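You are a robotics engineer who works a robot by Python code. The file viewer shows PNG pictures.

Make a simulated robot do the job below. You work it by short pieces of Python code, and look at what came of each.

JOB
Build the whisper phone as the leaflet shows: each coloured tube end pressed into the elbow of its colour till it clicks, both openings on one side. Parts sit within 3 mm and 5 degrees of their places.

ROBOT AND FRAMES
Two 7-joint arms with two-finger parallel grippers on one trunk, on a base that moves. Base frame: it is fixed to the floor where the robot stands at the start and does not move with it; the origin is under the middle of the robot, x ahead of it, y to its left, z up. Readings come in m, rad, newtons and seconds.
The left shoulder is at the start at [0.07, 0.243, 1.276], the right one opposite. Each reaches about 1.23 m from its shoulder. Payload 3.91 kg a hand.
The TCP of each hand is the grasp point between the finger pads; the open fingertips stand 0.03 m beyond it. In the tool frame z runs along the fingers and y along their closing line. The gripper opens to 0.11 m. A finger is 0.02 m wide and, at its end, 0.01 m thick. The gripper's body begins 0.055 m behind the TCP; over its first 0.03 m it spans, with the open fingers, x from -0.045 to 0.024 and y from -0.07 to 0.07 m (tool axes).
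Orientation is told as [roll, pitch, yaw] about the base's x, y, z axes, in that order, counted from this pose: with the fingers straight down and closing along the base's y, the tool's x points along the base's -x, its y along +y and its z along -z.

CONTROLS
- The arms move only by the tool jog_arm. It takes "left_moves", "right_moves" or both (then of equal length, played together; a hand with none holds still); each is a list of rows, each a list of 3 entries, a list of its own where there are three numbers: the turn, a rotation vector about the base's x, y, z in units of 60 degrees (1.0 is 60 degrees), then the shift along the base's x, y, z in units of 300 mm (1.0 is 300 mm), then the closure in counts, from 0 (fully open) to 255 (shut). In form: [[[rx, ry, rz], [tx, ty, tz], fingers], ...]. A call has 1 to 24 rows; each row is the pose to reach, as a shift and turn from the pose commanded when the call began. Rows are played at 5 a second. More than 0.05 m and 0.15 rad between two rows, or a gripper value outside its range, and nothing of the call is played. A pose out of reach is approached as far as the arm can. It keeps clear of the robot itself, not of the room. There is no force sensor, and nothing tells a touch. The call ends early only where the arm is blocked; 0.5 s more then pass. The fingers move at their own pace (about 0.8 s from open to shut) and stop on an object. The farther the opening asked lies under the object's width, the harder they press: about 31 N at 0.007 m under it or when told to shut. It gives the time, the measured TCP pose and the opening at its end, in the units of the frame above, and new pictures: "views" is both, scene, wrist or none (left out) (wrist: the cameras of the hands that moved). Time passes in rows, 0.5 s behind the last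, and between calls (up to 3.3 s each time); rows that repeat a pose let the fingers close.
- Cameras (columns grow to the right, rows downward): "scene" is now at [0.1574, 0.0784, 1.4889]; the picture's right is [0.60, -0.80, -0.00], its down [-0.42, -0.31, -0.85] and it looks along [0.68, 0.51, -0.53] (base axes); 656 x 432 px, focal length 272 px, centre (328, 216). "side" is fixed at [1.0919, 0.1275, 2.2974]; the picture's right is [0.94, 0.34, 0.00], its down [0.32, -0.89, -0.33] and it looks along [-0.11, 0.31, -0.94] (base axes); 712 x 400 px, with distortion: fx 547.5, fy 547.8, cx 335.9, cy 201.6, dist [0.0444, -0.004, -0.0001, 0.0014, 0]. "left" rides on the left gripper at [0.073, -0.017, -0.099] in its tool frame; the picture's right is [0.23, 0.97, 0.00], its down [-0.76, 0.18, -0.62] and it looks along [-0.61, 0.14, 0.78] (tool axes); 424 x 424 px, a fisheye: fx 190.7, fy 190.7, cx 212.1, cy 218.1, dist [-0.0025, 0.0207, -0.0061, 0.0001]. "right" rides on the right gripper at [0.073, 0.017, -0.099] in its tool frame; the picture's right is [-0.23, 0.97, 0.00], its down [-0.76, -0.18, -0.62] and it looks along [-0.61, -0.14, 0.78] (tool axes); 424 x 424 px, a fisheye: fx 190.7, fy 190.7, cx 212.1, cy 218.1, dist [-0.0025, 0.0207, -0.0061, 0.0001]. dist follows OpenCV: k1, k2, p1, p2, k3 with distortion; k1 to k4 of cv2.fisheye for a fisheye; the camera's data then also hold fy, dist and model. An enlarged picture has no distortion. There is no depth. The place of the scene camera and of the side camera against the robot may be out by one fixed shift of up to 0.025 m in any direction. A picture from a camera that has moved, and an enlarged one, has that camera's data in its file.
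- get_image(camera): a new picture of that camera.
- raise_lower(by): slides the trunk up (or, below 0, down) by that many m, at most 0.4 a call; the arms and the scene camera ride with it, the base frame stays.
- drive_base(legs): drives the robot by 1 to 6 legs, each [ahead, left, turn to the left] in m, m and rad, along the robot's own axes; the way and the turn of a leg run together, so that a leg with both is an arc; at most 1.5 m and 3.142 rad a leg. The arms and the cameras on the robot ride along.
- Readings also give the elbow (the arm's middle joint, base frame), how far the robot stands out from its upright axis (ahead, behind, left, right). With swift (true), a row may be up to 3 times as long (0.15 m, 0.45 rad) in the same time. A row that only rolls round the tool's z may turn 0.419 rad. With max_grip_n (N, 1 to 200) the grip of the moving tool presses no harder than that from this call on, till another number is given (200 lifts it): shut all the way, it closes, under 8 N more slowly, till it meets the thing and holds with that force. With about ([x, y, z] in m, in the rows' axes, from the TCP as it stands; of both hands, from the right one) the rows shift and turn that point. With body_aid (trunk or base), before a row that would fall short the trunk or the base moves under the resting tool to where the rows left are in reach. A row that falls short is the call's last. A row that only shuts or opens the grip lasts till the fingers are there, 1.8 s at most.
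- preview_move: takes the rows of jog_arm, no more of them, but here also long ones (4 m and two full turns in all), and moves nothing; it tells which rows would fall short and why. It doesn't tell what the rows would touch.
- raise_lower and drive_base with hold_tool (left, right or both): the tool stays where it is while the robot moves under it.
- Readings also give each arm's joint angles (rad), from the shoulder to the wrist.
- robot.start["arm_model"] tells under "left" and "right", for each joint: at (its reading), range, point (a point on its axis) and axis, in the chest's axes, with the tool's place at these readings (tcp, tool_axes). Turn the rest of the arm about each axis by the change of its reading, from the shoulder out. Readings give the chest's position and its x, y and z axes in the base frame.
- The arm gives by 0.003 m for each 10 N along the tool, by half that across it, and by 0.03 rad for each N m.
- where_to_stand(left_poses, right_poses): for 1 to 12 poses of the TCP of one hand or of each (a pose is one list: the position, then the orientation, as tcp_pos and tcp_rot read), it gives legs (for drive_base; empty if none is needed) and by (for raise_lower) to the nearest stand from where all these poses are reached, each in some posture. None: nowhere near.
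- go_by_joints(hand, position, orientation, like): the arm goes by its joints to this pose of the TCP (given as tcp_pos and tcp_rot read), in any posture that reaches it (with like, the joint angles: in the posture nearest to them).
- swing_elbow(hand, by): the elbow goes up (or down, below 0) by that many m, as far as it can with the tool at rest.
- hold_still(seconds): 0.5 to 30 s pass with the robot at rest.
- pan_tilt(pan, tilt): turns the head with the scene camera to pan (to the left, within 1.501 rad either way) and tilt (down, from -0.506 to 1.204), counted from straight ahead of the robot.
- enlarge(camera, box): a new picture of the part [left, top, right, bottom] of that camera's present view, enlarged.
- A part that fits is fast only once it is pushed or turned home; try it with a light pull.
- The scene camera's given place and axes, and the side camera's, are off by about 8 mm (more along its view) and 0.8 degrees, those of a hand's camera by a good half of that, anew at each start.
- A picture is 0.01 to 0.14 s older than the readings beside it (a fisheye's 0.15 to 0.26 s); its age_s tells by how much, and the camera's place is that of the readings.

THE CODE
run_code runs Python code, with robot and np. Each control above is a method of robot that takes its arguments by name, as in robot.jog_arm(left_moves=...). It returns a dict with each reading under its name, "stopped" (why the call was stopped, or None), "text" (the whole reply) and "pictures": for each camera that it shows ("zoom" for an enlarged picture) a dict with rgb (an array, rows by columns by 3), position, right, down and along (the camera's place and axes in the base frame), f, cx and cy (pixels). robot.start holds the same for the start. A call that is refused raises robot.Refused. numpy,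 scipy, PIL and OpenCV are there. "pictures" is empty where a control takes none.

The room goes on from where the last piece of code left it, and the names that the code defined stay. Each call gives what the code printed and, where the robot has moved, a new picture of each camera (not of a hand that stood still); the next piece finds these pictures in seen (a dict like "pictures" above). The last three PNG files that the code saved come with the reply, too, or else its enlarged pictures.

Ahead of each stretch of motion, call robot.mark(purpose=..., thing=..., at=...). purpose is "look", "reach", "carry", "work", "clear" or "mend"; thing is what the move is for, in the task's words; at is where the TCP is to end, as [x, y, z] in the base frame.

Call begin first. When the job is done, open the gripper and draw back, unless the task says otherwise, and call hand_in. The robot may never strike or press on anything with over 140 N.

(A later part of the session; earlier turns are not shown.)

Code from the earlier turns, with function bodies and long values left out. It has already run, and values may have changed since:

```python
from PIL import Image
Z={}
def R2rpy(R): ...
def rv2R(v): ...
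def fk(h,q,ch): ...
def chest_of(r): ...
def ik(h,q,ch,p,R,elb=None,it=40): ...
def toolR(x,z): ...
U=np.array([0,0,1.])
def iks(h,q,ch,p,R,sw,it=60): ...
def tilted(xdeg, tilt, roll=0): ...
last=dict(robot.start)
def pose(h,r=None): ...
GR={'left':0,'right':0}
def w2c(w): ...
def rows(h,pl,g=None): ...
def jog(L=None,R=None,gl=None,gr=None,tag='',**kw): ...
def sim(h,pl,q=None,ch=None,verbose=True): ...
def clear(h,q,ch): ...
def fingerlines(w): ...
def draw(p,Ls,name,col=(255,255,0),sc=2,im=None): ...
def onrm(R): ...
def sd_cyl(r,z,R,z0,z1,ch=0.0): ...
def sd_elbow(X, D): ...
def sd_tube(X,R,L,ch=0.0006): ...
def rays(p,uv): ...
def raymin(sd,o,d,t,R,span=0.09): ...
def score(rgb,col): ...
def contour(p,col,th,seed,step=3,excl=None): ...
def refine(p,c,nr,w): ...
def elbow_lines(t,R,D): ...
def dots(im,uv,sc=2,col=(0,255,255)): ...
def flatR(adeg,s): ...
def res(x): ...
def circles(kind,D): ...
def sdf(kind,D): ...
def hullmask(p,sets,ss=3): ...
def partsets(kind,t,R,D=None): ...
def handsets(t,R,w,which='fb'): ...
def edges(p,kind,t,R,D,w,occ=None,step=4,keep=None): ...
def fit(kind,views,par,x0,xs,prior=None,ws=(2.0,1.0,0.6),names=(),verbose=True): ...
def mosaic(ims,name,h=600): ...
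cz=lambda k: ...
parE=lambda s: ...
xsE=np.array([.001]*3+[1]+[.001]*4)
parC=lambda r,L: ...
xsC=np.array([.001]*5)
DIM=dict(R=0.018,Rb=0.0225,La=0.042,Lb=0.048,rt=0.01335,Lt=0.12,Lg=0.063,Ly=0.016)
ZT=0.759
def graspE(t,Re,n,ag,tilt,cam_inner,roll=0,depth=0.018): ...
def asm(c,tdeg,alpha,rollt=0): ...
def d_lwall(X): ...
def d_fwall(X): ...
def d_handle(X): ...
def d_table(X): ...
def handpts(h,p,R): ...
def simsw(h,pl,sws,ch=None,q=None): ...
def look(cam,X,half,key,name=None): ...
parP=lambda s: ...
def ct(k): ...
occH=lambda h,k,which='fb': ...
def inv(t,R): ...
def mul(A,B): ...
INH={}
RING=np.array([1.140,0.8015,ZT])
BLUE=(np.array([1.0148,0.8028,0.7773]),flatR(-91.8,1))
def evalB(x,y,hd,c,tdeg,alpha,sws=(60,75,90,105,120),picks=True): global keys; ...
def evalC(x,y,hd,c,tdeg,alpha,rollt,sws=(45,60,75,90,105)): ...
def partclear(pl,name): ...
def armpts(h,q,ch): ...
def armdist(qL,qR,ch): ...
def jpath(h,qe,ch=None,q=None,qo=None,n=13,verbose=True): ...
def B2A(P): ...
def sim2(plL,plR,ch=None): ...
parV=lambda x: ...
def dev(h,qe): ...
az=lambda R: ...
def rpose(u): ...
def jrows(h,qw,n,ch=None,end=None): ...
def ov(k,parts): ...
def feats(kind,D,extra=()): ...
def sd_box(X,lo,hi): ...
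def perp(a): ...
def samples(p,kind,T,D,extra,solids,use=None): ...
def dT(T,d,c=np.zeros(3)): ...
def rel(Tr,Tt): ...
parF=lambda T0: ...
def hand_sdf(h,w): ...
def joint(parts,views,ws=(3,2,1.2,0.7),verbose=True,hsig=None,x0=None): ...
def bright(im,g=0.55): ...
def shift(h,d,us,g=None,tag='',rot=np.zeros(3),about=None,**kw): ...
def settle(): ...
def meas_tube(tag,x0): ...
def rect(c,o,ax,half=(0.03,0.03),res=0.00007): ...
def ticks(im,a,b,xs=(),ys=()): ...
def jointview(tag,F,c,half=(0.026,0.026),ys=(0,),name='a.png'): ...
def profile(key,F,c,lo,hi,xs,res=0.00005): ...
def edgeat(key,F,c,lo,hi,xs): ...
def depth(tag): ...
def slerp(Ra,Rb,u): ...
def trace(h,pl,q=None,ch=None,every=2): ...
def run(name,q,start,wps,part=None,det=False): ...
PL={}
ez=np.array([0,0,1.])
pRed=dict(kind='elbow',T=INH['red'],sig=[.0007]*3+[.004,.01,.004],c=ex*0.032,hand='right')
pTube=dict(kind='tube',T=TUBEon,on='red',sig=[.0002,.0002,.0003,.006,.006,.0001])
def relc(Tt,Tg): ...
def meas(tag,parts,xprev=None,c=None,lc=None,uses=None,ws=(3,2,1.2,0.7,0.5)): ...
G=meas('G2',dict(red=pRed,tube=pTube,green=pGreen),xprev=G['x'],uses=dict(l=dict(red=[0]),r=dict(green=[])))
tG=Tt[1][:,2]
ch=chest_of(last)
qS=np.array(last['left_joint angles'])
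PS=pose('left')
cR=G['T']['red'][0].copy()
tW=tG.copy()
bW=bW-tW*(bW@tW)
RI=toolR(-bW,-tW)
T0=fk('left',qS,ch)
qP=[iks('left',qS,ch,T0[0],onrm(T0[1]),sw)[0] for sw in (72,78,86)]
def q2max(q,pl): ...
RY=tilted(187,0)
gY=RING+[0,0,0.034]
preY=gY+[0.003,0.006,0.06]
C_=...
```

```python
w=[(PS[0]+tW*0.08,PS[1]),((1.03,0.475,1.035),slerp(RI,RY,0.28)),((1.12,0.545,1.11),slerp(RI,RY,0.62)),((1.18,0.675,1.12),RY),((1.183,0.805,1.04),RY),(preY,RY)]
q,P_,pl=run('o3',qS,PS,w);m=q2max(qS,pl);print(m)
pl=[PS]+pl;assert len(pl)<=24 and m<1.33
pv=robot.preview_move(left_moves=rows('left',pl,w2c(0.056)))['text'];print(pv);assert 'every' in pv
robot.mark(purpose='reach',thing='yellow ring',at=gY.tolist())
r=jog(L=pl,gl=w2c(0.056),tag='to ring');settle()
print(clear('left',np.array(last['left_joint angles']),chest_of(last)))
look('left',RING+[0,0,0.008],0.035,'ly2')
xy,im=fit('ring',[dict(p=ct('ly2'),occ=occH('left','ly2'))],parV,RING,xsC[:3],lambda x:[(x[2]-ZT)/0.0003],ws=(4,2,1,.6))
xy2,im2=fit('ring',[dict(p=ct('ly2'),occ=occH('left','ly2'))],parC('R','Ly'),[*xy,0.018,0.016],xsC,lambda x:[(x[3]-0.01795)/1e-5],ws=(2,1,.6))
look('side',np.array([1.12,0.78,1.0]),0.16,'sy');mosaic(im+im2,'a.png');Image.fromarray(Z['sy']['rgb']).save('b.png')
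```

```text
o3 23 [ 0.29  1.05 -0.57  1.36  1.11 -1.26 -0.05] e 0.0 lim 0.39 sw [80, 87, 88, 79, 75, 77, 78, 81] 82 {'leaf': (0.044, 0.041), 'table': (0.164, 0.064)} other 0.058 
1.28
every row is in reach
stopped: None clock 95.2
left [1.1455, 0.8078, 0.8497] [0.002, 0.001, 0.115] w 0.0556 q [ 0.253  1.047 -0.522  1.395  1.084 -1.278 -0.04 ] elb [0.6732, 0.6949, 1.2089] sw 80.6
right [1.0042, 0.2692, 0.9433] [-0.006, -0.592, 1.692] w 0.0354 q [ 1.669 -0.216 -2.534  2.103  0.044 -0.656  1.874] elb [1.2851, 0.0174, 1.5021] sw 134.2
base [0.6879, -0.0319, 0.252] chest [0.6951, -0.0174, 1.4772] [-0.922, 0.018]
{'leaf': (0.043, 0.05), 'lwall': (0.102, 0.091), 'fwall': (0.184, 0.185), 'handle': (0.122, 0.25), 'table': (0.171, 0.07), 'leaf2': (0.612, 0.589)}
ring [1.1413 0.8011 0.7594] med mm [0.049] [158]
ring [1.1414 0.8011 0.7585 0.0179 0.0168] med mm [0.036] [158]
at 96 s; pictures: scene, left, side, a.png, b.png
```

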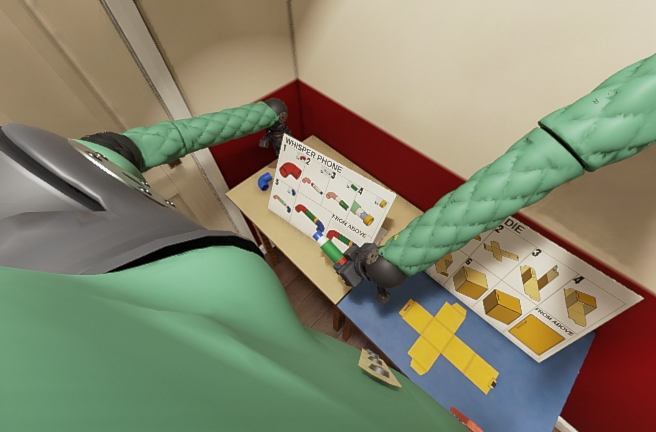

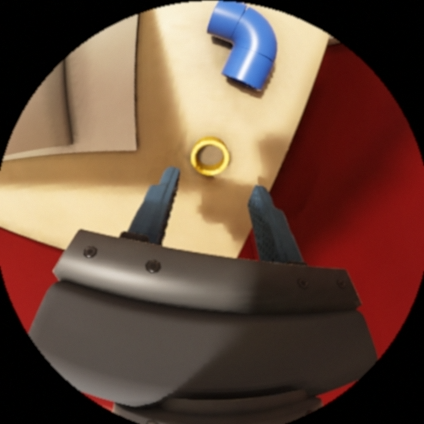

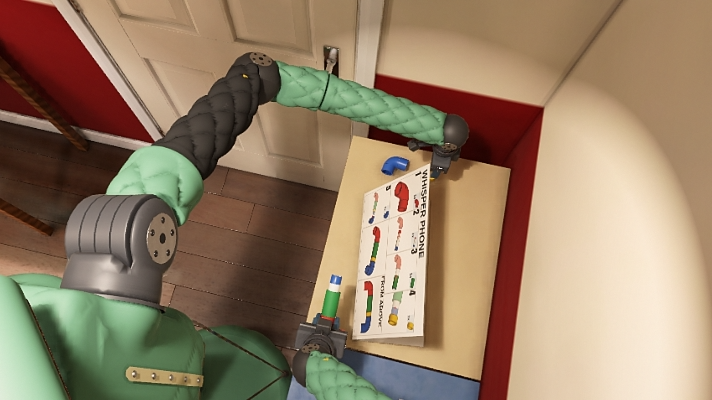

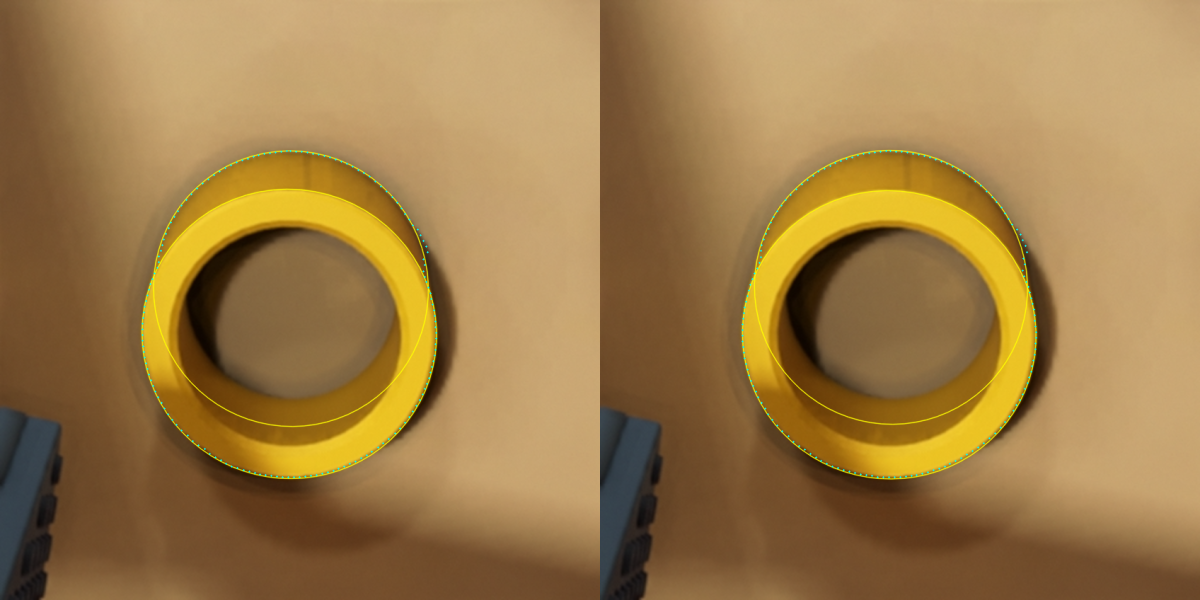

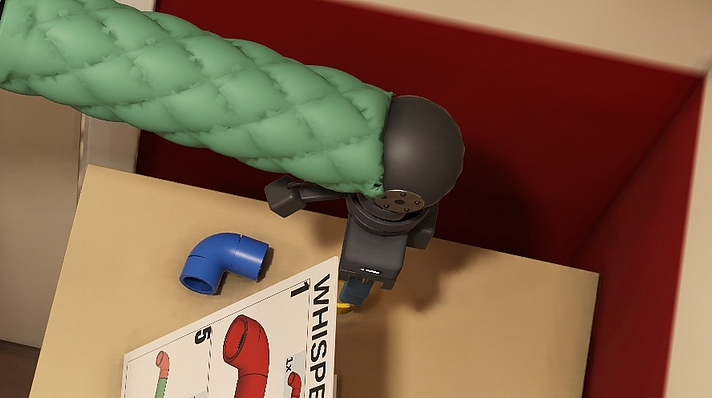

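```python
DIM['Ly']=0.0163
RING=np.array([1.1413,0.8011,0.759]);gY=RING+[0,0,0.034]
p0,_=pose('left');pl=[(np.r_[p0[:2]+(gY-p0)[:2]*min(1,u*1.6),p0[2]+(gY-p0)[2]*u],RY) for u in (0.2,0.55,0.82,0.96,1.0,1.0)]
sim('left',pl)
r=jog(L=pl,gl=[GR['left']]*5+[255],tag='grasp ring');settle()
look('left',RING+[0,0,0.008],0.035,'ly3')
xy,im=fit('ring',[dict(p=ct('ly3'),occ=occH('left','ly3'))],parV,RING,xsC[:3],ws=(3,1.5,.6))
t,R=pose('left');draw(ct('ly3'),[t+L@R.T for L in fingerlines(last['left_width']+0.002)],'a.png',col=(0,255,0),im=im[0])
INH['ring']=mul(inv(t,R),(xy,np.eye(3)));print(INH['ring'])
ch=chest_of(last);qY=np.array(last['left_joint angles']);PY=pose('left')
pre=cR+tW*(0.142+0.034+0.012)
C_=dict(o=[(PY[0]+[0.004,0.008,0.06],PY[1]),((1.183,0.81,1.04),RY),((1.18,0.68,1.13),RY),((1.11,0.55,1.12),slerp(RI,RY,0.62)),((1.02,0.50,1.05),slerp(RI,RY,0.25)),(pre+tW*0.025,RI),(pre,RI)],
 f=[(PY[0]+[-0.002,0.008,0.06],PY[1]),((1.03,0.808,0.875),RY),((0.95,0.72,0.87),RY),((0.95,0.59,0.89),slerp(RI,RY,0.7)),((0.975,0.50,0.95),slerp(RI,RY,0.25)),(pre+tW*0.02,RI),(pre,RI)])
for nm,w in C_.items():
    q,P_,PL[nm]=run(nm,qY,PY,w,'ring');print('     q2max',q2max(qY,PL[nm]))
```

```text
sim left 6 rows q [ 0.26  0.97 -0.55  1.28  1.05 -1.22 -0.08] err 0.0 elb [0.696 0.675 1.173] sw 79.2 {'leaf': (0.031, 0.051), 'lwall': (0.1, 0.089), 'fwall': (0.18, 0.181), 'handle': (0.109, 0.257), 'table': (0.104, 0.004), 'leaf2': (0.603, 0.583)}
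stopped: None clock 98.0
left [1.1393, 0.8017, 0.7945] [-0.005, 0.005, 0.12] w 0.0345 q [ 0.246  0.988 -0.541  1.314  1.052 -1.223 -0.065] elb [0.6846, 0.6781, 1.1802] sw 79.9
right [1.0042, 0.2692, 0.9433] [-0.006, -0.592, 1.692] w 0.0354 q [ 1.669 -0.216 -2.534  2.103  0.045 -0.656  1.874] elb [1.2826, 0.0197, 1.496] sw 134.2
base [0.6879, -0.0319, 0.252] chest [0.6951, -0.0175, 1.4772] [-0.922, 0.018]
ring [1.14   0.8015 0.7611] med mm [0.097] [100]
(array([-0.0008, -0.0002,  0.0334]), array([[-0.9928, -0.1197,  0.005 ],
       [-0.1197,  0.9928, -0.005 ],
       [-0.0044, -0.0056, -1.    ]]))
o 23 [-0.43  0.98 -0.09  1.94  2.17 -1.28 -0.2 ] e 0.0 lim 0.35 sw [80, 79, 76, 74, 75, 84, 87, 82] 81 {'leaf': (0.036, 0.044), 'lwall': (0.069, 0.085), 'table': (0.127, 0.027)} other 0.112 {'leaf': 0.062, 'table': 0.024}
     q2max 1.29
f 21 [-0.35  1.17 -0.31  1.94  2.35 -1.12 -0.34] e 0.0 lim 0.49 sw [80, 90, 111, 114, 113, 107, 99] 95 {'leaf': (0.037, 0.04), 'lwall': (0.056, 0.074), 'table': (0.132, 0.031)} other 0.112 {'leaf': 0.039, 'lwall': 0.114, 'table': 0.028}
     q2max 1.43
at 99 s; pictures: scene, left, side, a.png
```

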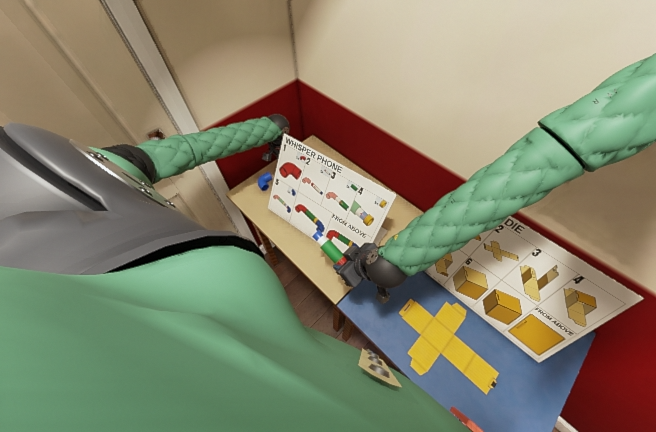

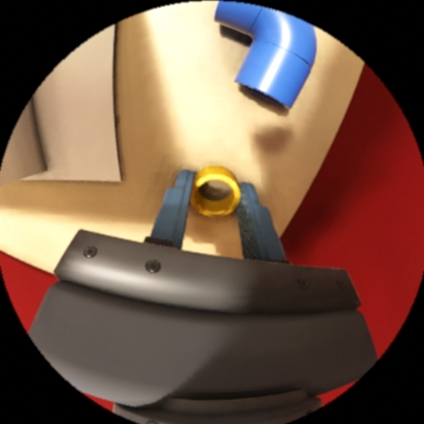

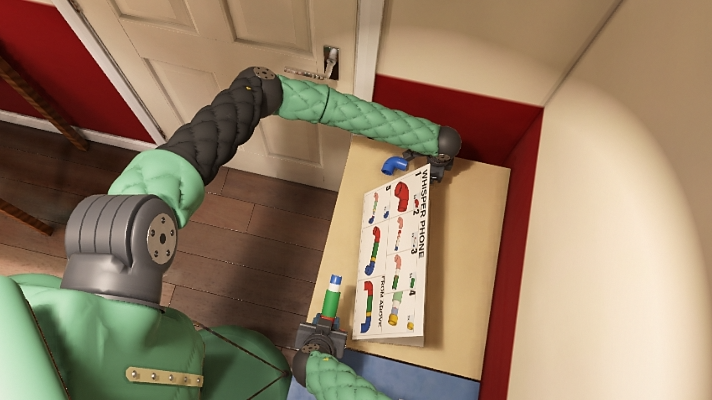

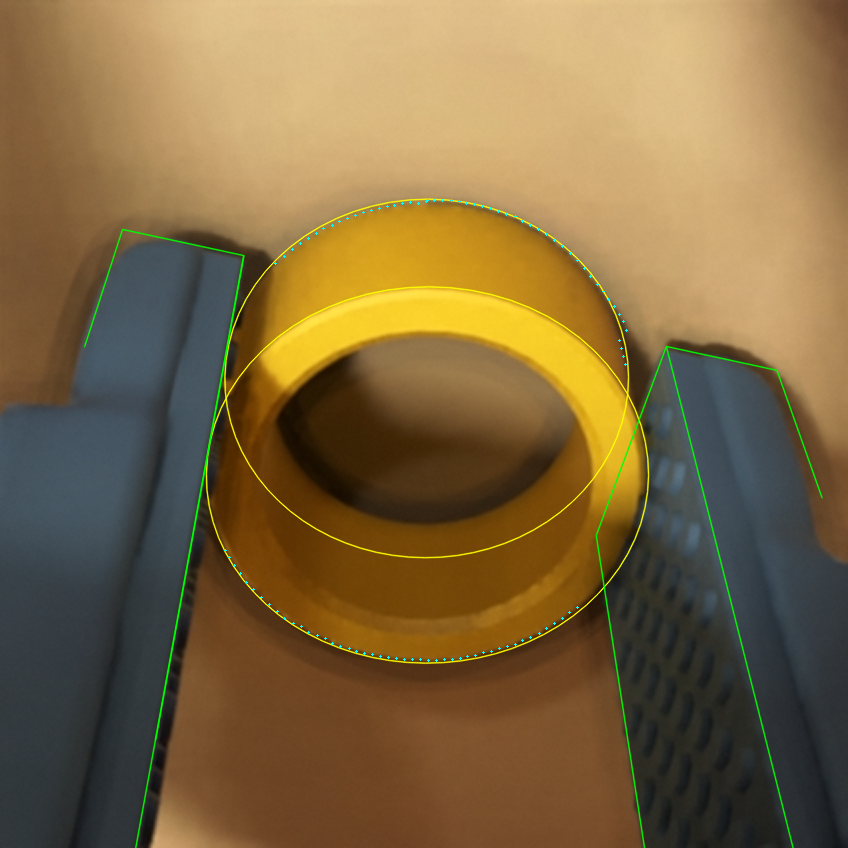

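```python
robot.mark(purpose='carry',thing='yellow ring',at=(cR+tW*0.139).tolist())
print(np.round([(mul(P,INH['ring'])[0]-cR)@tW-0.142 for P in PL['o']][-5:],3))
r=jog(L=PL['o'],tag='ring carry');settle()
pRed['T']=G['In']['red'];pTube['T']=G['In']['tube']
pGreenOn=dict(kind='green',T=(ez*0.0202,np.eye(3)),on='tube',sig=[.0004,.0004,.001,.004,.004,.0001])
pRing=dict(kind='ring',T=INH['ring'],hand='left',sig=[.001]*3+[.012,.008,.0001],c=ez*0.01,extra=[(ez*(0.0163-0.001),ez,0.01375)])
Y=meas('Y1',dict(red=pRed,tube=pTube,green=pGreenOn,ring=pRing),uses=dict(l=dict(red=[]),r=dict(ring=[],tube=[])));print(relc(Y['T']['tube'],Y['T']['ring']))
```

```text
[0.098 0.077 0.053 0.03  0.013]
stopped: None clock 104.1
left [0.9864, 0.4297, 0.9736] [-1.274, -0.002, 0.123] w 0.0345 q [-0.447  1.011 -0.093  1.967  2.189 -1.239 -0.209] elb [0.4869, 0.6421, 1.1979] sw 83.3
right [1.0042, 0.2692, 0.9433] [-0.006, -0.592, 1.692] w 0.0354 q [ 1.672 -0.215 -2.534  2.101  0.047 -0.649  1.874] elb [1.2883, 0.0208, 1.4994] sw 134.5
base [0.6879, -0.0319, 0.252] chest [0.6922, -0.0195, 1.4736] [-0.922, 0.018]
lY1 tube {-1: (28, 0.12), 1: (13, 0.42), 3: (29, 0.25)}
lY1 green {-1: (62, 0.13), 0: (26, 0.1), 1: (32, 0.31)}
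lY1 ring {-1: (8, 0.24), 0: (23, 0.25), 1: (50, 0.18), 2: (56, 0.07)}
rY1 red {-1: (75, 0.35), 0: (23, 0.11), 1: (27, 0.06)}
rY1 green {-1: (27, 0.26), 1: (22, 0.24)}
sY1 red {0: (4, 0.1)}
sY1 tube {-1: (36, 0.22), 1: (24, 0.34), 3: (24, 0.45)}
sY1 green {-1: (62, 0.05), 0: (6, 0.26), 1: (33, 0.31)}
sY1 ring {-1: (16, 0.02), 0: (24, 0.13), 1: (23, 0.8)}
cY1 red {0: (15, 0.1)}
cY1 tube {-1: (36, 0.2), 1: (23, 0.18), 3: (23, 0.13)}
cY1 green {-1: (57, 0.04), 0: (16, 0.05), 1: (23, 0.03)}
cY1 ring {-1: (11, 0.72), 0: (48, 0.07), 1: (8, 0.87)}
  d red [ 0.18 -0.06 -0.16] [0.06 0.12 0.06]
  d tube [-0.06  0.05 -0.12] [-0.21  0.04 -0.  ]
  d green [-0.13  0.46 -1.01] [-0.17  0.08 -0.  ]
  d ring [ 0.51  0.07 -0.66] [0.77 0.19 0.  ]
  d lY1 [ 0.   -0.14 -0.07] [-0.07  0.03  0.02]
  d rY1 [-0.04 -0.04  0.06] [ 0.07 -0.02 -0.05]
  d sY1 [ 0.73 -1.23  0.93] [0.06 0.03 0.13]
  d cY1 [ 0.49 -2.95  1.11] [ 0.05  0.01 -0.09]
  d right hand [-1.84 -0.46  0.99] [0.   0.09 0.01]
gap 10.83  b 1.78  z(-n) -0.10 mm; tilt b -0.69 z -1.09 deg
at 105 s; pictures: scene, left, side, a.png, b.png
```

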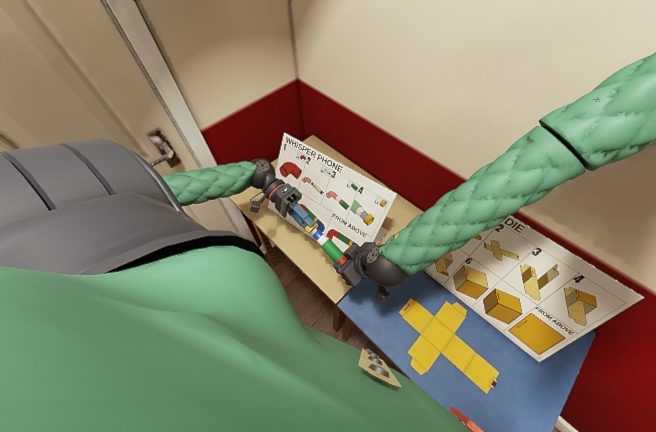

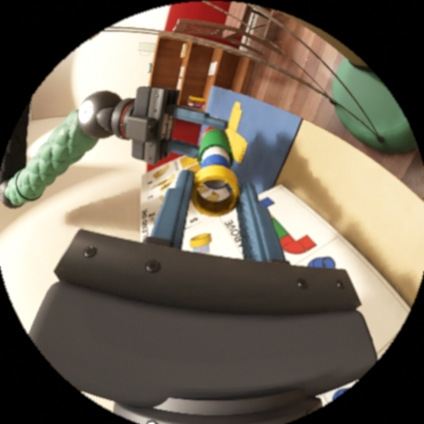

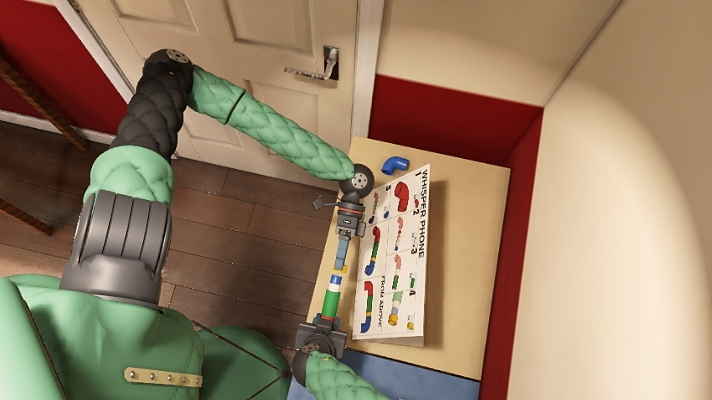

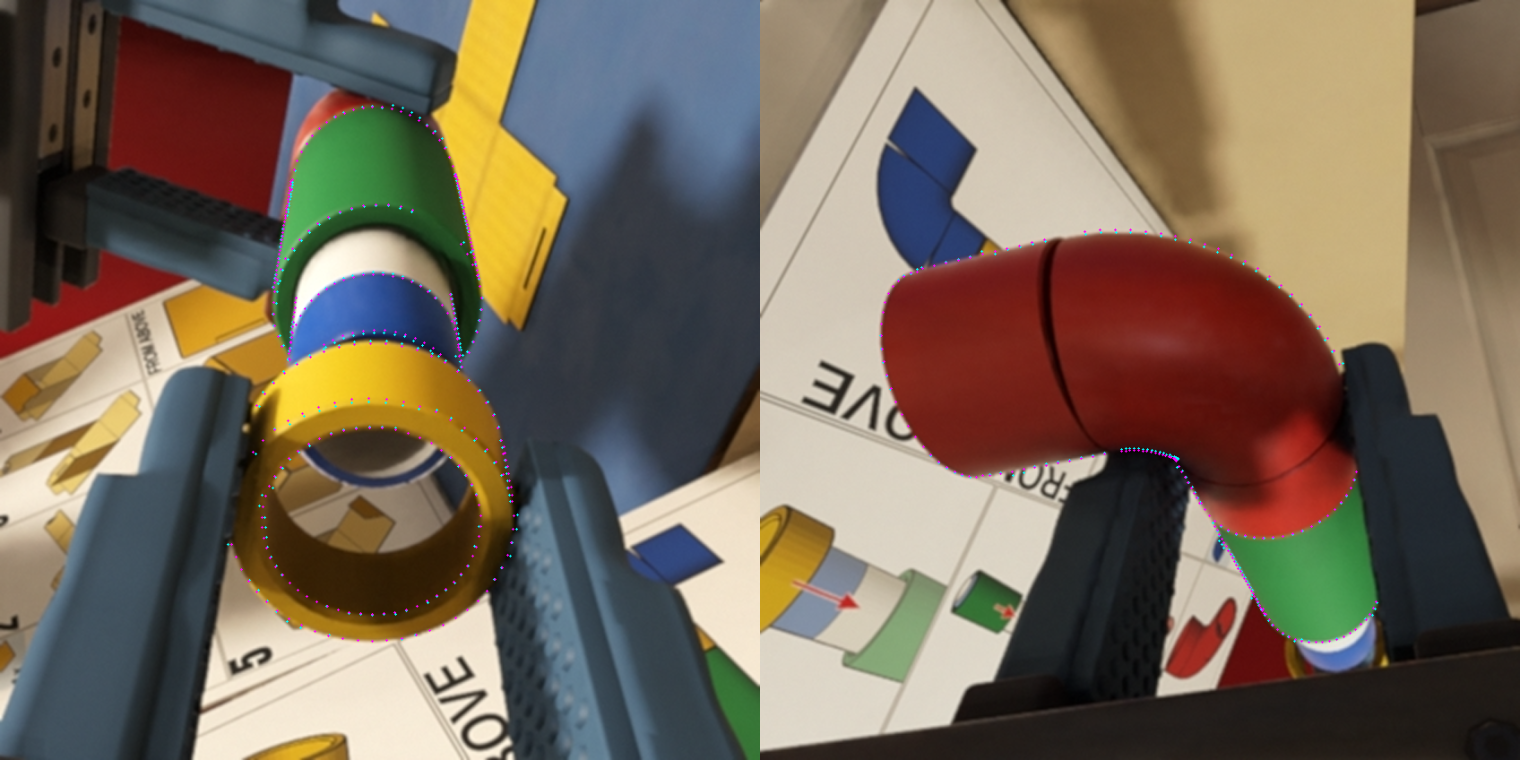

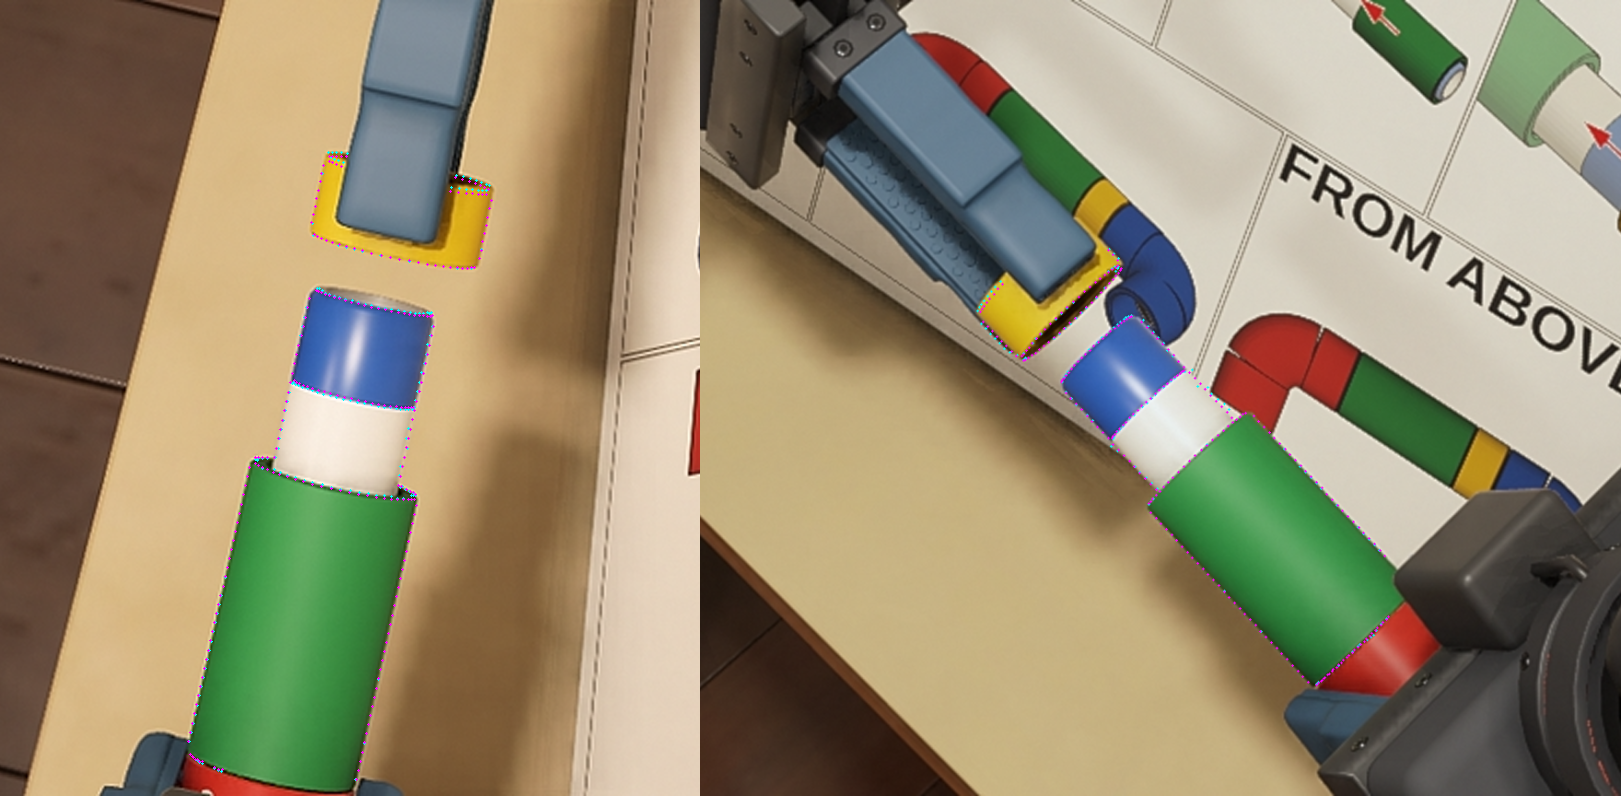

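```python
Tt,Ty,Tg=Y['T']['tube'],Y['T']['ring'],Y['T']['green'];tY=Tt[1][:,2];off=Ty[0]-Tt[0];lat=off-tY*(off@tY)
total=(Ty[0]-Tg[0])@tY-DIM['Lg'];rot=0.5*np.cross(Ty[1][:,2],tY);print(total,lat,rot)
p0,Rr=pose('left');PL0=p0.copy();PR0=pose('right')[0].copy()
adv=[0.002,0.005,0.008,0.011,0.015,0.021,0.030,0.039,0.045,total+0.001];pl=[]
for i,a in enumerate(adv):
    u=min(1,(i+1)/2);Ru=rv2R(rot*u);pl.append((Ty[0]+Ru@(p0-Ty[0])-lat*u-tY*a,Ru@Rr))
robot.mark(purpose='work',thing='yellow ring onto tube',at=pl[-1][0].tolist())
r=jog(L=pl,tag='slide ring');settle()
print('left moved',(PL0-pose('left')[0])@tY,'right moved',PR0-pose('right')[0])
jointview('Y2',Y,Y['T']['red'][0]+tY*(0.042+0.05),half=(0.04,0.06),ys=(-0.05,0.03))
```

```text
0.049142738944599404 [0.0018 0.0002 0.0001] [-0.0096  0.0007 -0.0058]
stopped: None clock 107.1
left [0.9913, 0.3811, 0.9575] [-1.286, 0.0, 0.114] w 0.0345 q [-0.401  0.965 -0.182  1.99   2.131 -1.196 -0.185] elb [0.4935, 0.6284, 1.1756] sw 80.2
right [1.0043, 0.269, 0.9432] [-0.004, -0.592, 1.692] w 0.0354 q [ 1.67  -0.216 -2.536  2.1    0.047 -0.649  1.874] elb [1.2889, 0.0213, 1.4997] sw 134.5
base [0.6879, -0.0319, 0.252] chest [0.6927, -0.0202, 1.4767] [-0.922, 0.018]
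left moved 0.05169996884250211 right moved [-0.0001  0.0003  0.0001]
at 108 s; pictures: scene, left, side, a.png
```

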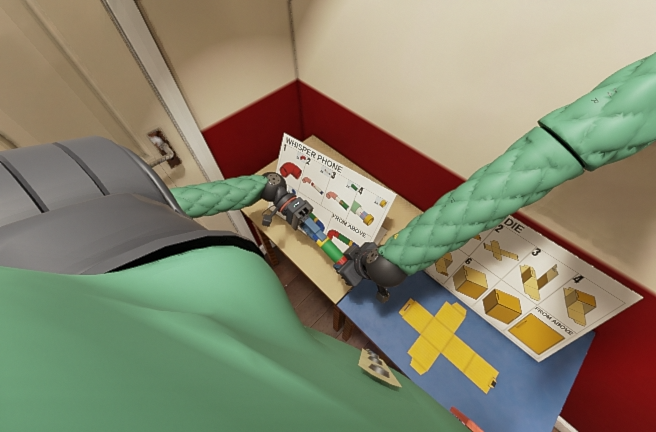

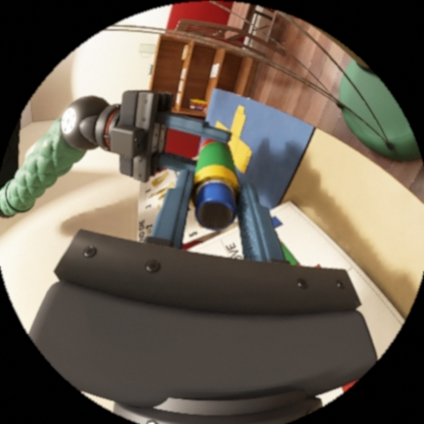

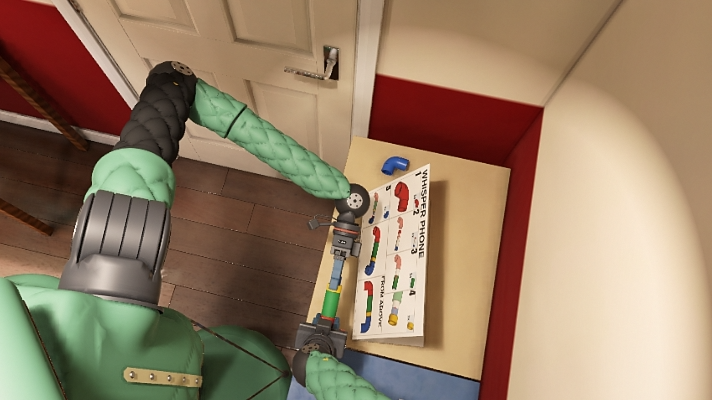

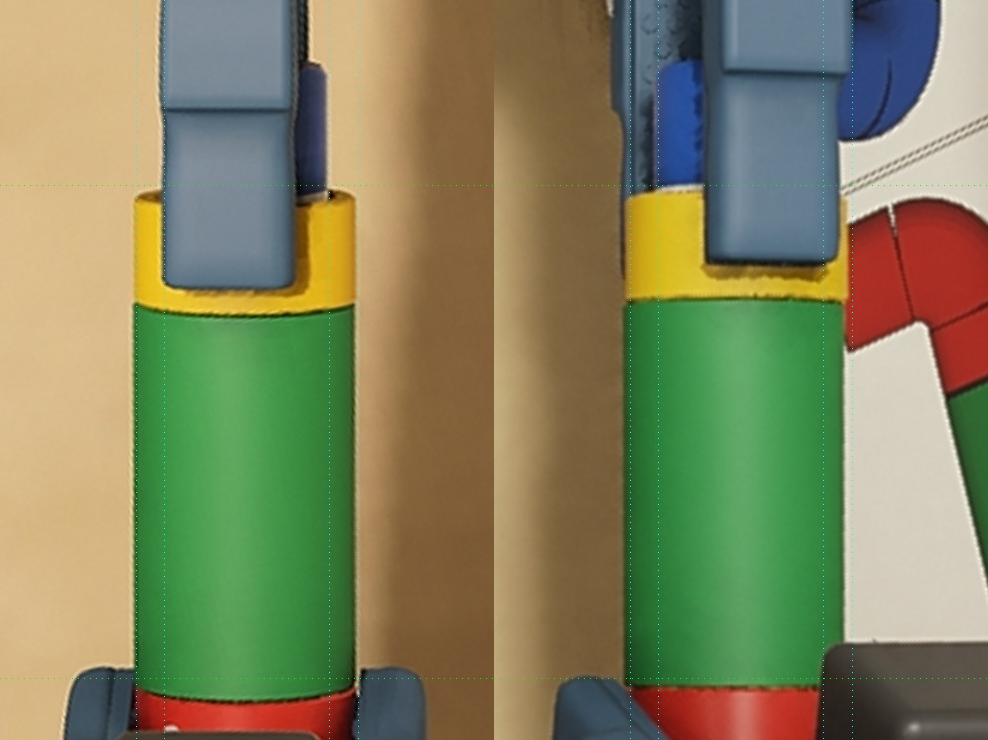

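```python
ch=chest_of(last);qS=np.array(last['left_joint angles']);PS=pose('left')
cR=Y['T']['red'][0].copy();tW=tY.copy();bW=Y['T']['red'][1][:,1];bW=bW-tW*(bW@tW);bW/=np.linalg.norm(bW);nW=np.cross(bW,tW)
TB=14;gB,RB=graspE(*BLUE,U,0.0305,TB,False,depth=0.02);INH['blue']=mul(inv(gB,RB),BLUE);print(gB,R2rpy(RB))
bl=(cR+tW*(0.164+0.020+0.012),np.stack([-tW,bW,np.cross(-tW,bW)],1));pb,Rb_=mul(bl,inv(*INH['blue']))
preB=gB+[0,0,0.055]
C_=dict(a=[(PS[0]+tW*0.05,PS[1]),((0.985,0.52,0.96),slerp(PS[1],RB,0.4)),((0.975,0.66,0.92),slerp(PS[1],RB,0.8)),((0.99,0.765,0.885),RB),(preB,RB)],
 b=[(PS[0]+tW*0.05,PS[1]),((0.99,0.50,0.95),slerp(PS[1],RB,0.55)),((0.975,0.60,0.91),slerp(PS[1],RB,0.9)),((0.975,0.74,0.88),RB),(preB,RB)],
 c=[(PS[0]+tW*0.05,PS[1]),((0.98,0.53,0.93),slerp(PS[1],RB,0.3)),((0.96,0.66,0.88),slerp(PS[1],RB,0.65)),((0.98,0.765,0.865),slerp(PS[1],RB,0.92)),(preB,RB)])
for nm,w in C_.items():
    q,P_,PL[nm]=run(nm,qS,PS,w);print('     q2max',q2max(qS,PL[nm]))
    q,P_,_=run('    down',q,P_,[(gB,RB)]);qb=q.copy()
    q,P_,pl=run('    back',q,P_,[(gB+[-0.005,0,0.05],RB),((0.965,0.70,0.89),slerp(RB,Rb_,0.3)),((0.965,0.55,0.96),slerp(RB,Rb_,0.8)),(pb+tW*0.035,Rb_),(pb,Rb_),(pb-tW*0.035,Rb_)],'blue');print('     q2max',q2max(qb,pl))
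```

```text
[1.014  0.7772 0.7967] [ 0.     -0.2443 -1.6022]
a 19 [-0.14  1.11 -0.21  1.5   1.35 -1.29 -1.9 ] e 0.0 lim 0.5 sw [82, 84, 84, 86, 90, 92, 86] 86 {'leaf': (0.069, 0.015), 'lwall': (0.063, 0.032), 'table': (0.159, 0.061)} other 0.092 
     q2max 1.21
    down 3 [-0.09  1.03 -0.26  1.4   1.3  -1.26 -1.96] e 0.0 lim 0.73 sw [86] 84 {'leaf': (0.07, 0.048), 'lwall': (0.067, 0.032), 'handle': (0.059, 0.181), 'table': (0.104, 0.006)} other 0.326 
    back 13 [-0.13  0.95 -0.46  2.38  0.69 -1.7  -0.83] e 0.0 lim 0.13 sw [85, 98, 97, 81, 66] 66 {'leaf': (0.072, 0.014), 'lwall': (0.067, 0.032), 'handle': (0.064, 0.131), 'table': (0.131, 0.033)} other 0.055 {'leaf': 0.02, 'table': 0.027}
     q2max 1.29
b 21 [-0.13  1.13 -0.24  1.5   1.37 -1.27 -1.9 ] e 0.0 lim 0.55 sw [82, 83, 83, 83, 88, 94, 96] 88 {'leaf': (0.069, 0.005), 'lwall': (0.064, 0.032), 'table': (0.159, 0.061)} other 0.094 
     q2max 1.23
    down 3 [-0.08  1.05 -0.29  1.4   1.32 -1.24 -1.95] e 0.0 lim 0.75 sw [87] 86 {'leaf': (0.07, 0.048), 'lwall': (0.066, 0.032), 'handle': (0.059, 0.181), 'table': (0.104, 0.006)} other 0.326 
    back 13 [-0.12  0.97 -0.48  2.38  0.7  -1.69 -0.82] e 0.0 lim 0.13 sw [87, 101, 100, 82, 67] 67 {'leaf': (0.072, 0.014), 'lwall': (0.066, 0.032), 'handle': (0.064, 0.131), 'table': (0.131, 0.033)} other 0.055 {'leaf': 0.02, 'table': 0.027}
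     q2max 1.33
c 18 [-0.14  1.11 -0.21  1.5   1.35 -1.28 -1.9 ] e 0.0 lim 0.47 sw [82, 84, 85, 88, 90, 90] 87 {'leaf': (0.051, 0.011), 'lwall': (0.057, 0.031), 'table': (0.159, 0.061)} other 0.091 
     q2max 1.15
    down 3 [-0.09  1.03 -0.26  1.4   1.3  -1.26 -1.96] e 0.0 lim 0.73 sw [86] 85 {'leaf': (0.07, 0.048), 'lwall': (0.066, 0.032), 'handle': (0.059, 0.181), 'table': (0.104, 0.006)} other 0.326 
    back 13 [-0.13  0.95 -0.47  2.38  0.69 -1.69 -0.83] e 0.0 lim 0.13 sw [86, 98, 97, 81, 66] 66 {'leaf': (0.072, 0.014), 'lwall': (0.067, 0.032), 'handle': (0.064, 0.131), 'table': (0.131, 0.033)} other 0.055 {'leaf': 0.02, 'table': 0.027}
     q2max 1.29
at 108 s; pictures: none, as the robot has not moved
```

```python
C_=dict(d=[(PS[0]+tW*0.05,PS[1]),((0.965,0.53,0.965),slerp(PS[1],RB,0.35)),((0.945,0.66,0.945),slerp(PS[1],RB,0.75)),((0.98,0.755,0.915),RB),(preB,RB)],
 e=[(PS[0]+tW*0.05,PS[1]),((0.97,0.53,0.975),slerp(PS[1],RB,0.35)),((0.96,0.66,0.97),slerp(PS[1],RB,0.75)),((0.99,0.755,0.935),RB),(preB,RB)])
for nm,w in C_.items():
    q,P_,PL[nm]=run(nm,qS,PS,w);print('     q2max',q2max(qS,PL[nm]))
q,P_,_=run('    down',q,P_,[(gB,RB)]);qb=q.copy()
for w in ([(gB+[-0.003,0,0.06],RB),((0.985,0.745,0.93),RB),((0.955,0.64,0.97),slerp(RB,Rb_,0.45)),((0.965,0.53,0.99),slerp(RB,Rb_,0.9)),(pb+tW*0.03,Rb_),(pb,Rb_)],
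          [(gB+[-0.003,0,0.05],RB),((0.975,0.745,0.90),slerp(RB,Rb_,0.2)),((0.945,0.64,0.94),slerp(RB,Rb_,0.7)),((0.965,0.52,0.98),Rb_),(pb+tW*0.03,Rb_),(pb,Rb_)]):
    q,P_,pl=run('    back',qb,(gB,RB),w,'blue');print('     q2max',q2max(qb,pl))
```

```text
d 20 [-0.14  1.1  -0.2   1.5   1.34 -1.3  -1.9 ] e 0.0 lim 0.51 sw [81, 85, 87, 91, 94, 94, 88] 86 {'leaf': (0.075, 0.038), 'lwall': (0.066, 0.032), 'table': (0.159, 0.061)} other 0.091 
     q2max 1.24
e 20 [-0.14  1.1  -0.19  1.5   1.34 -1.3  -1.9 ] e 0.0 lim 0.5 sw [82, 85, 87, 90, 93, 93, 87] 86 {'leaf': (0.075, 0.036), 'lwall': (0.066, 0.032), 'table': (0.159, 0.061)} other 0.092 
     q2max 1.26
    down 3 [-0.09  1.02 -0.25  1.4   1.29 -1.27 -1.96] e 0.0 lim 0.72 sw [85] 84 {'leaf': (0.07, 0.048), 'lwall': (0.067, 0.032), 'handle': (0.059, 0.181), 'table': (0.104, 0.006)} other 0.326 
    back 13 [-0.15  1.04 -0.42  2.38  0.76 -1.63 -0.84] e 0.0 lim 0.13 sw [85, 95, 100, 90, 73] 73 {'leaf': (0.072, 0.031), 'lwall': (0.065, 0.032), 'handle': (0.063, 0.133), 'table': (0.129, 0.03)} other 0.089 {'leaf': 0.043, 'table': 0.024}
     q2max 1.36
    back 13 [-0.16  1.03 -0.4   2.38  0.76 -1.64 -0.85] e 0.0 lim 0.13 sw [85, 98, 101, 87, 71] 71 {'leaf': (0.072, 0.029), 'lwall': (0.067, 0.032), 'handle': (0.063, 0.123), 'table': (0.129, 0.03)} other 0.089 {'leaf': 0.042, 'table': 0.024}
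     q2max 1.32
at 108 s; pictures: none, as the robot has not moved
```

```python
pl=[PS]+PL['d']
pv=robot.preview_move(left_moves=rows('left',pl,w2c(0.056)))['text'];print(pv);assert 'every' in pv
robot.mark(purpose='reach',thing='blue elbow',at=gB.tolist())
r=jog(L=pl,gl=w2c(0.056),tag='to blue');settle()
print(clear('left',np.array(last['left_joint angles']),chest_of(last)))
look('left',BLUE[0]+BLUE[1]@[0.015,0.015,0],0.05,'lb1')
xb,im=fit('elbow',[dict(p=ct('lb1'),occ=occH('left','lb1'))],parP(1),[*BLUE[0],-91.8],xsE[:4],ws=(4,2,1,.6));mosaic(im,'a.png',848)
```

```text
every row is in reach
stopped: None clock 112.5
left [1.012, 0.7766, 0.8521] [0.002, -0.249, -1.602] w 0.0566 q [-0.182  1.112 -0.169  1.539  1.347 -1.283 -1.887] elb [0.561, 0.6865, 1.2302] sw 86.6
right [1.0044, 0.2692, 0.9434] [-0.006, -0.592, 1.693] w 0.0354 q [ 1.667 -0.215 -2.536  2.101  0.042 -0.654  1.873] elb [1.2853, 0.0173, 1.4984] sw 134.3
base [0.6879, -0.0319, 0.252] chest [0.6932, -0.0165, 1.4781] [-0.922, 0.018]
{'leaf': (0.076, 0.05), 'lwall': (0.067, 0.035), 'fwall': (0.313, 0.303), 'handle': (0.077, 0.165), 'table': (0.167, 0.069), 'leaf2': (0.652, 0.617)}
elbow [  1.0156   0.8031   0.7769 -91.7492] med mm [0.072] [204]
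at 113 s; pictures: scene, left, side, a.png
```

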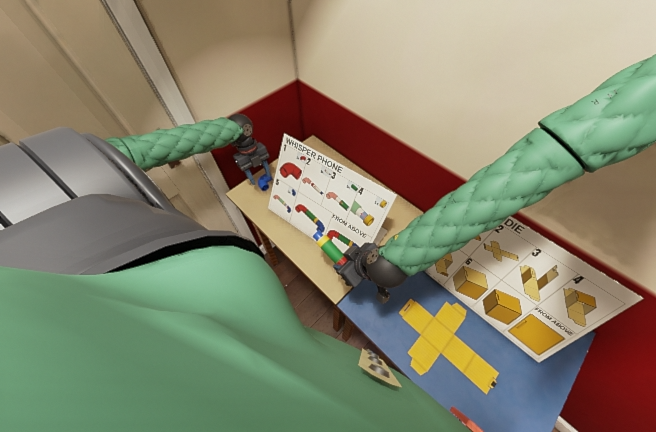

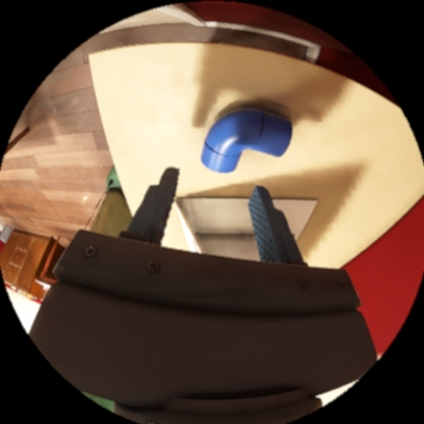

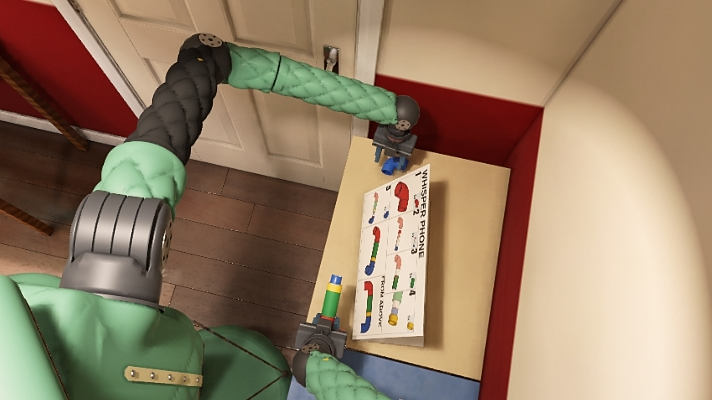

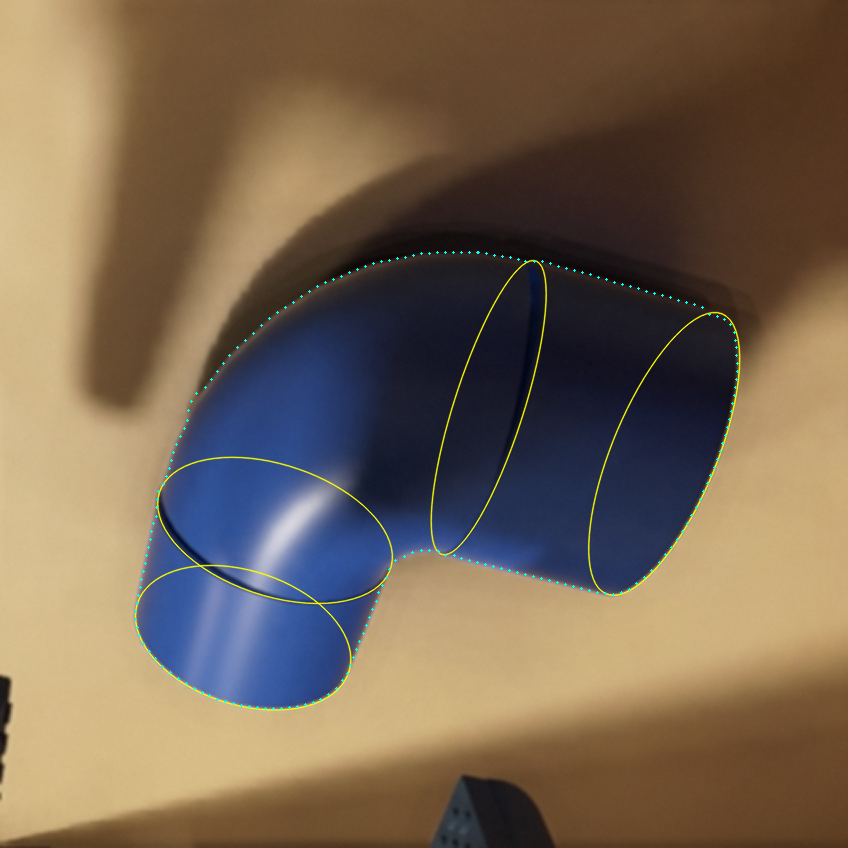

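```python
BLUE=(xb[:3].copy(),flatR(xb[3],1));gB,RB=graspE(*BLUE,U,0.0307,TB,False,depth=0.02)
p0,_=pose('left');pl=[(np.r_[p0[:2]+(gB-p0)[:2]*min(1,u*1.6),p0[2]+(gB-p0)[2]*u],RB) for u in (0.2,0.55,0.82,0.96,1.0,1.0)]
sim('left',pl)
r=jog(L=pl,gl=[GR['left']]*5+[255],tag='grasp blue');settle()
look('left',BLUE[0]+BLUE[1]@[0.02,0.012,0],0.055,'lb2')
xb2,im=fit('elbow',[dict(p=ct('lb2'),occ=occH('left','lb2'))],parP(1),xb,xsE[:4],ws=(3,1.5,.6))
t,R=pose('left');draw(ct('lb2'),[t+L@R.T for L in fingerlines(last['left_width']+0.002)],'a.png',col=(0,255,0),im=im[0])
INH['blue']=mul(inv(t,R),(xb2[:3],flatR(xb2[3],1)));print(INH['blue'])
ch=chest_of(last);qb=np.array(last['left_joint angles']);PB=pose('left')
pb,Rb_=mul(bl,inv(*INH['blue']))
w=[(PB[0]+[-0.003,0,0.055],PB[1]),((0.975,0.745,0.91),slerp(RB,Rb_,0.15)),((0.94,0.64,0.95),slerp(RB,Rb_,0.65)),((0.962,0.52,0.985),Rb_),(pb+tW*0.03,Rb_),(pb,Rb_)]
q,P_,plB=run('back',qb,PB,w,'blue');print('q2max',q2max(qb,plB));run('press',q,P_,[(pb-tW*0.04,Rb_)])
print(np.round([(mul(P,INH['blue'])[0]-cR)@tW-0.184 for P in plB][-5:],3))
print(robot.preview_move(left_moves=rows('left',plB+[(pb-tW*0.04,Rb_)]))['text'])
```

```text
sim left 6 rows q [-0.09  1.02 -0.24  1.41  1.29 -1.27 -1.95] err 0.0 elb [0.585 0.671 1.186] sw 83.3 {'leaf': (0.07, 0.048), 'lwall': (0.066, 0.032), 'fwall': (0.306, 0.296), 'handle': (0.058, 0.176), 'table': (0.104, 0.006), 'leaf2': (0.644, 0.615)}
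stopped: None clock 115.6
left [1.0168, 0.7776, 0.7961] [-0.003, -0.243, -1.604] w 0.0351 q [-0.112  1.037 -0.237  1.436  1.29  -1.262 -1.937] elb [0.5811, 0.6712, 1.1914] sw 84.2
right [1.0042, 0.2692, 0.9433] [-0.006, -0.592, 1.693] w 0.0354 q [ 1.667 -0.215 -2.536  2.1    0.044 -0.653  1.873] elb [1.2853, 0.0173, 1.4984] sw 134.3
base [0.6879, -0.0319, 0.252] chest [0.6928, -0.017, 1.478] [-0.922, 0.018]
elbow [  1.0172   0.8033   0.7767 -91.0855] med mm [0.044] [141]
(array([ 0.0296, -0.0005,  0.0127]), array([[-0.9705,  0.0138, -0.2406],
       [ 0.015 ,  0.9999, -0.0029],
       [ 0.2405, -0.0064, -0.9706]]))
back 13 [-0.15  1.03 -0.42  2.38  0.76 -1.65 -0.86] e 0.0 lim 0.14 sw [84, 98, 101, 88, 72] 72 {'leaf': (0.071, 0.033), 'lwall': (0.066, 0.032), 'handle': (0.064, 0.12), 'table': (0.128, 0.03)} other 0.087 {'leaf': 0.048, 'table': 0.024}
q2max 1.35
press 2 [-0.11  0.95 -0.5   2.38  0.69 -1.7  -0.83] e 0.0 lim 0.13 sw [68] 65 {} other 0.047 
[0.136 0.099 0.061 0.029 0.012]
every row is in reach
at 116 s; pictures: scene, left, side, a.png
```

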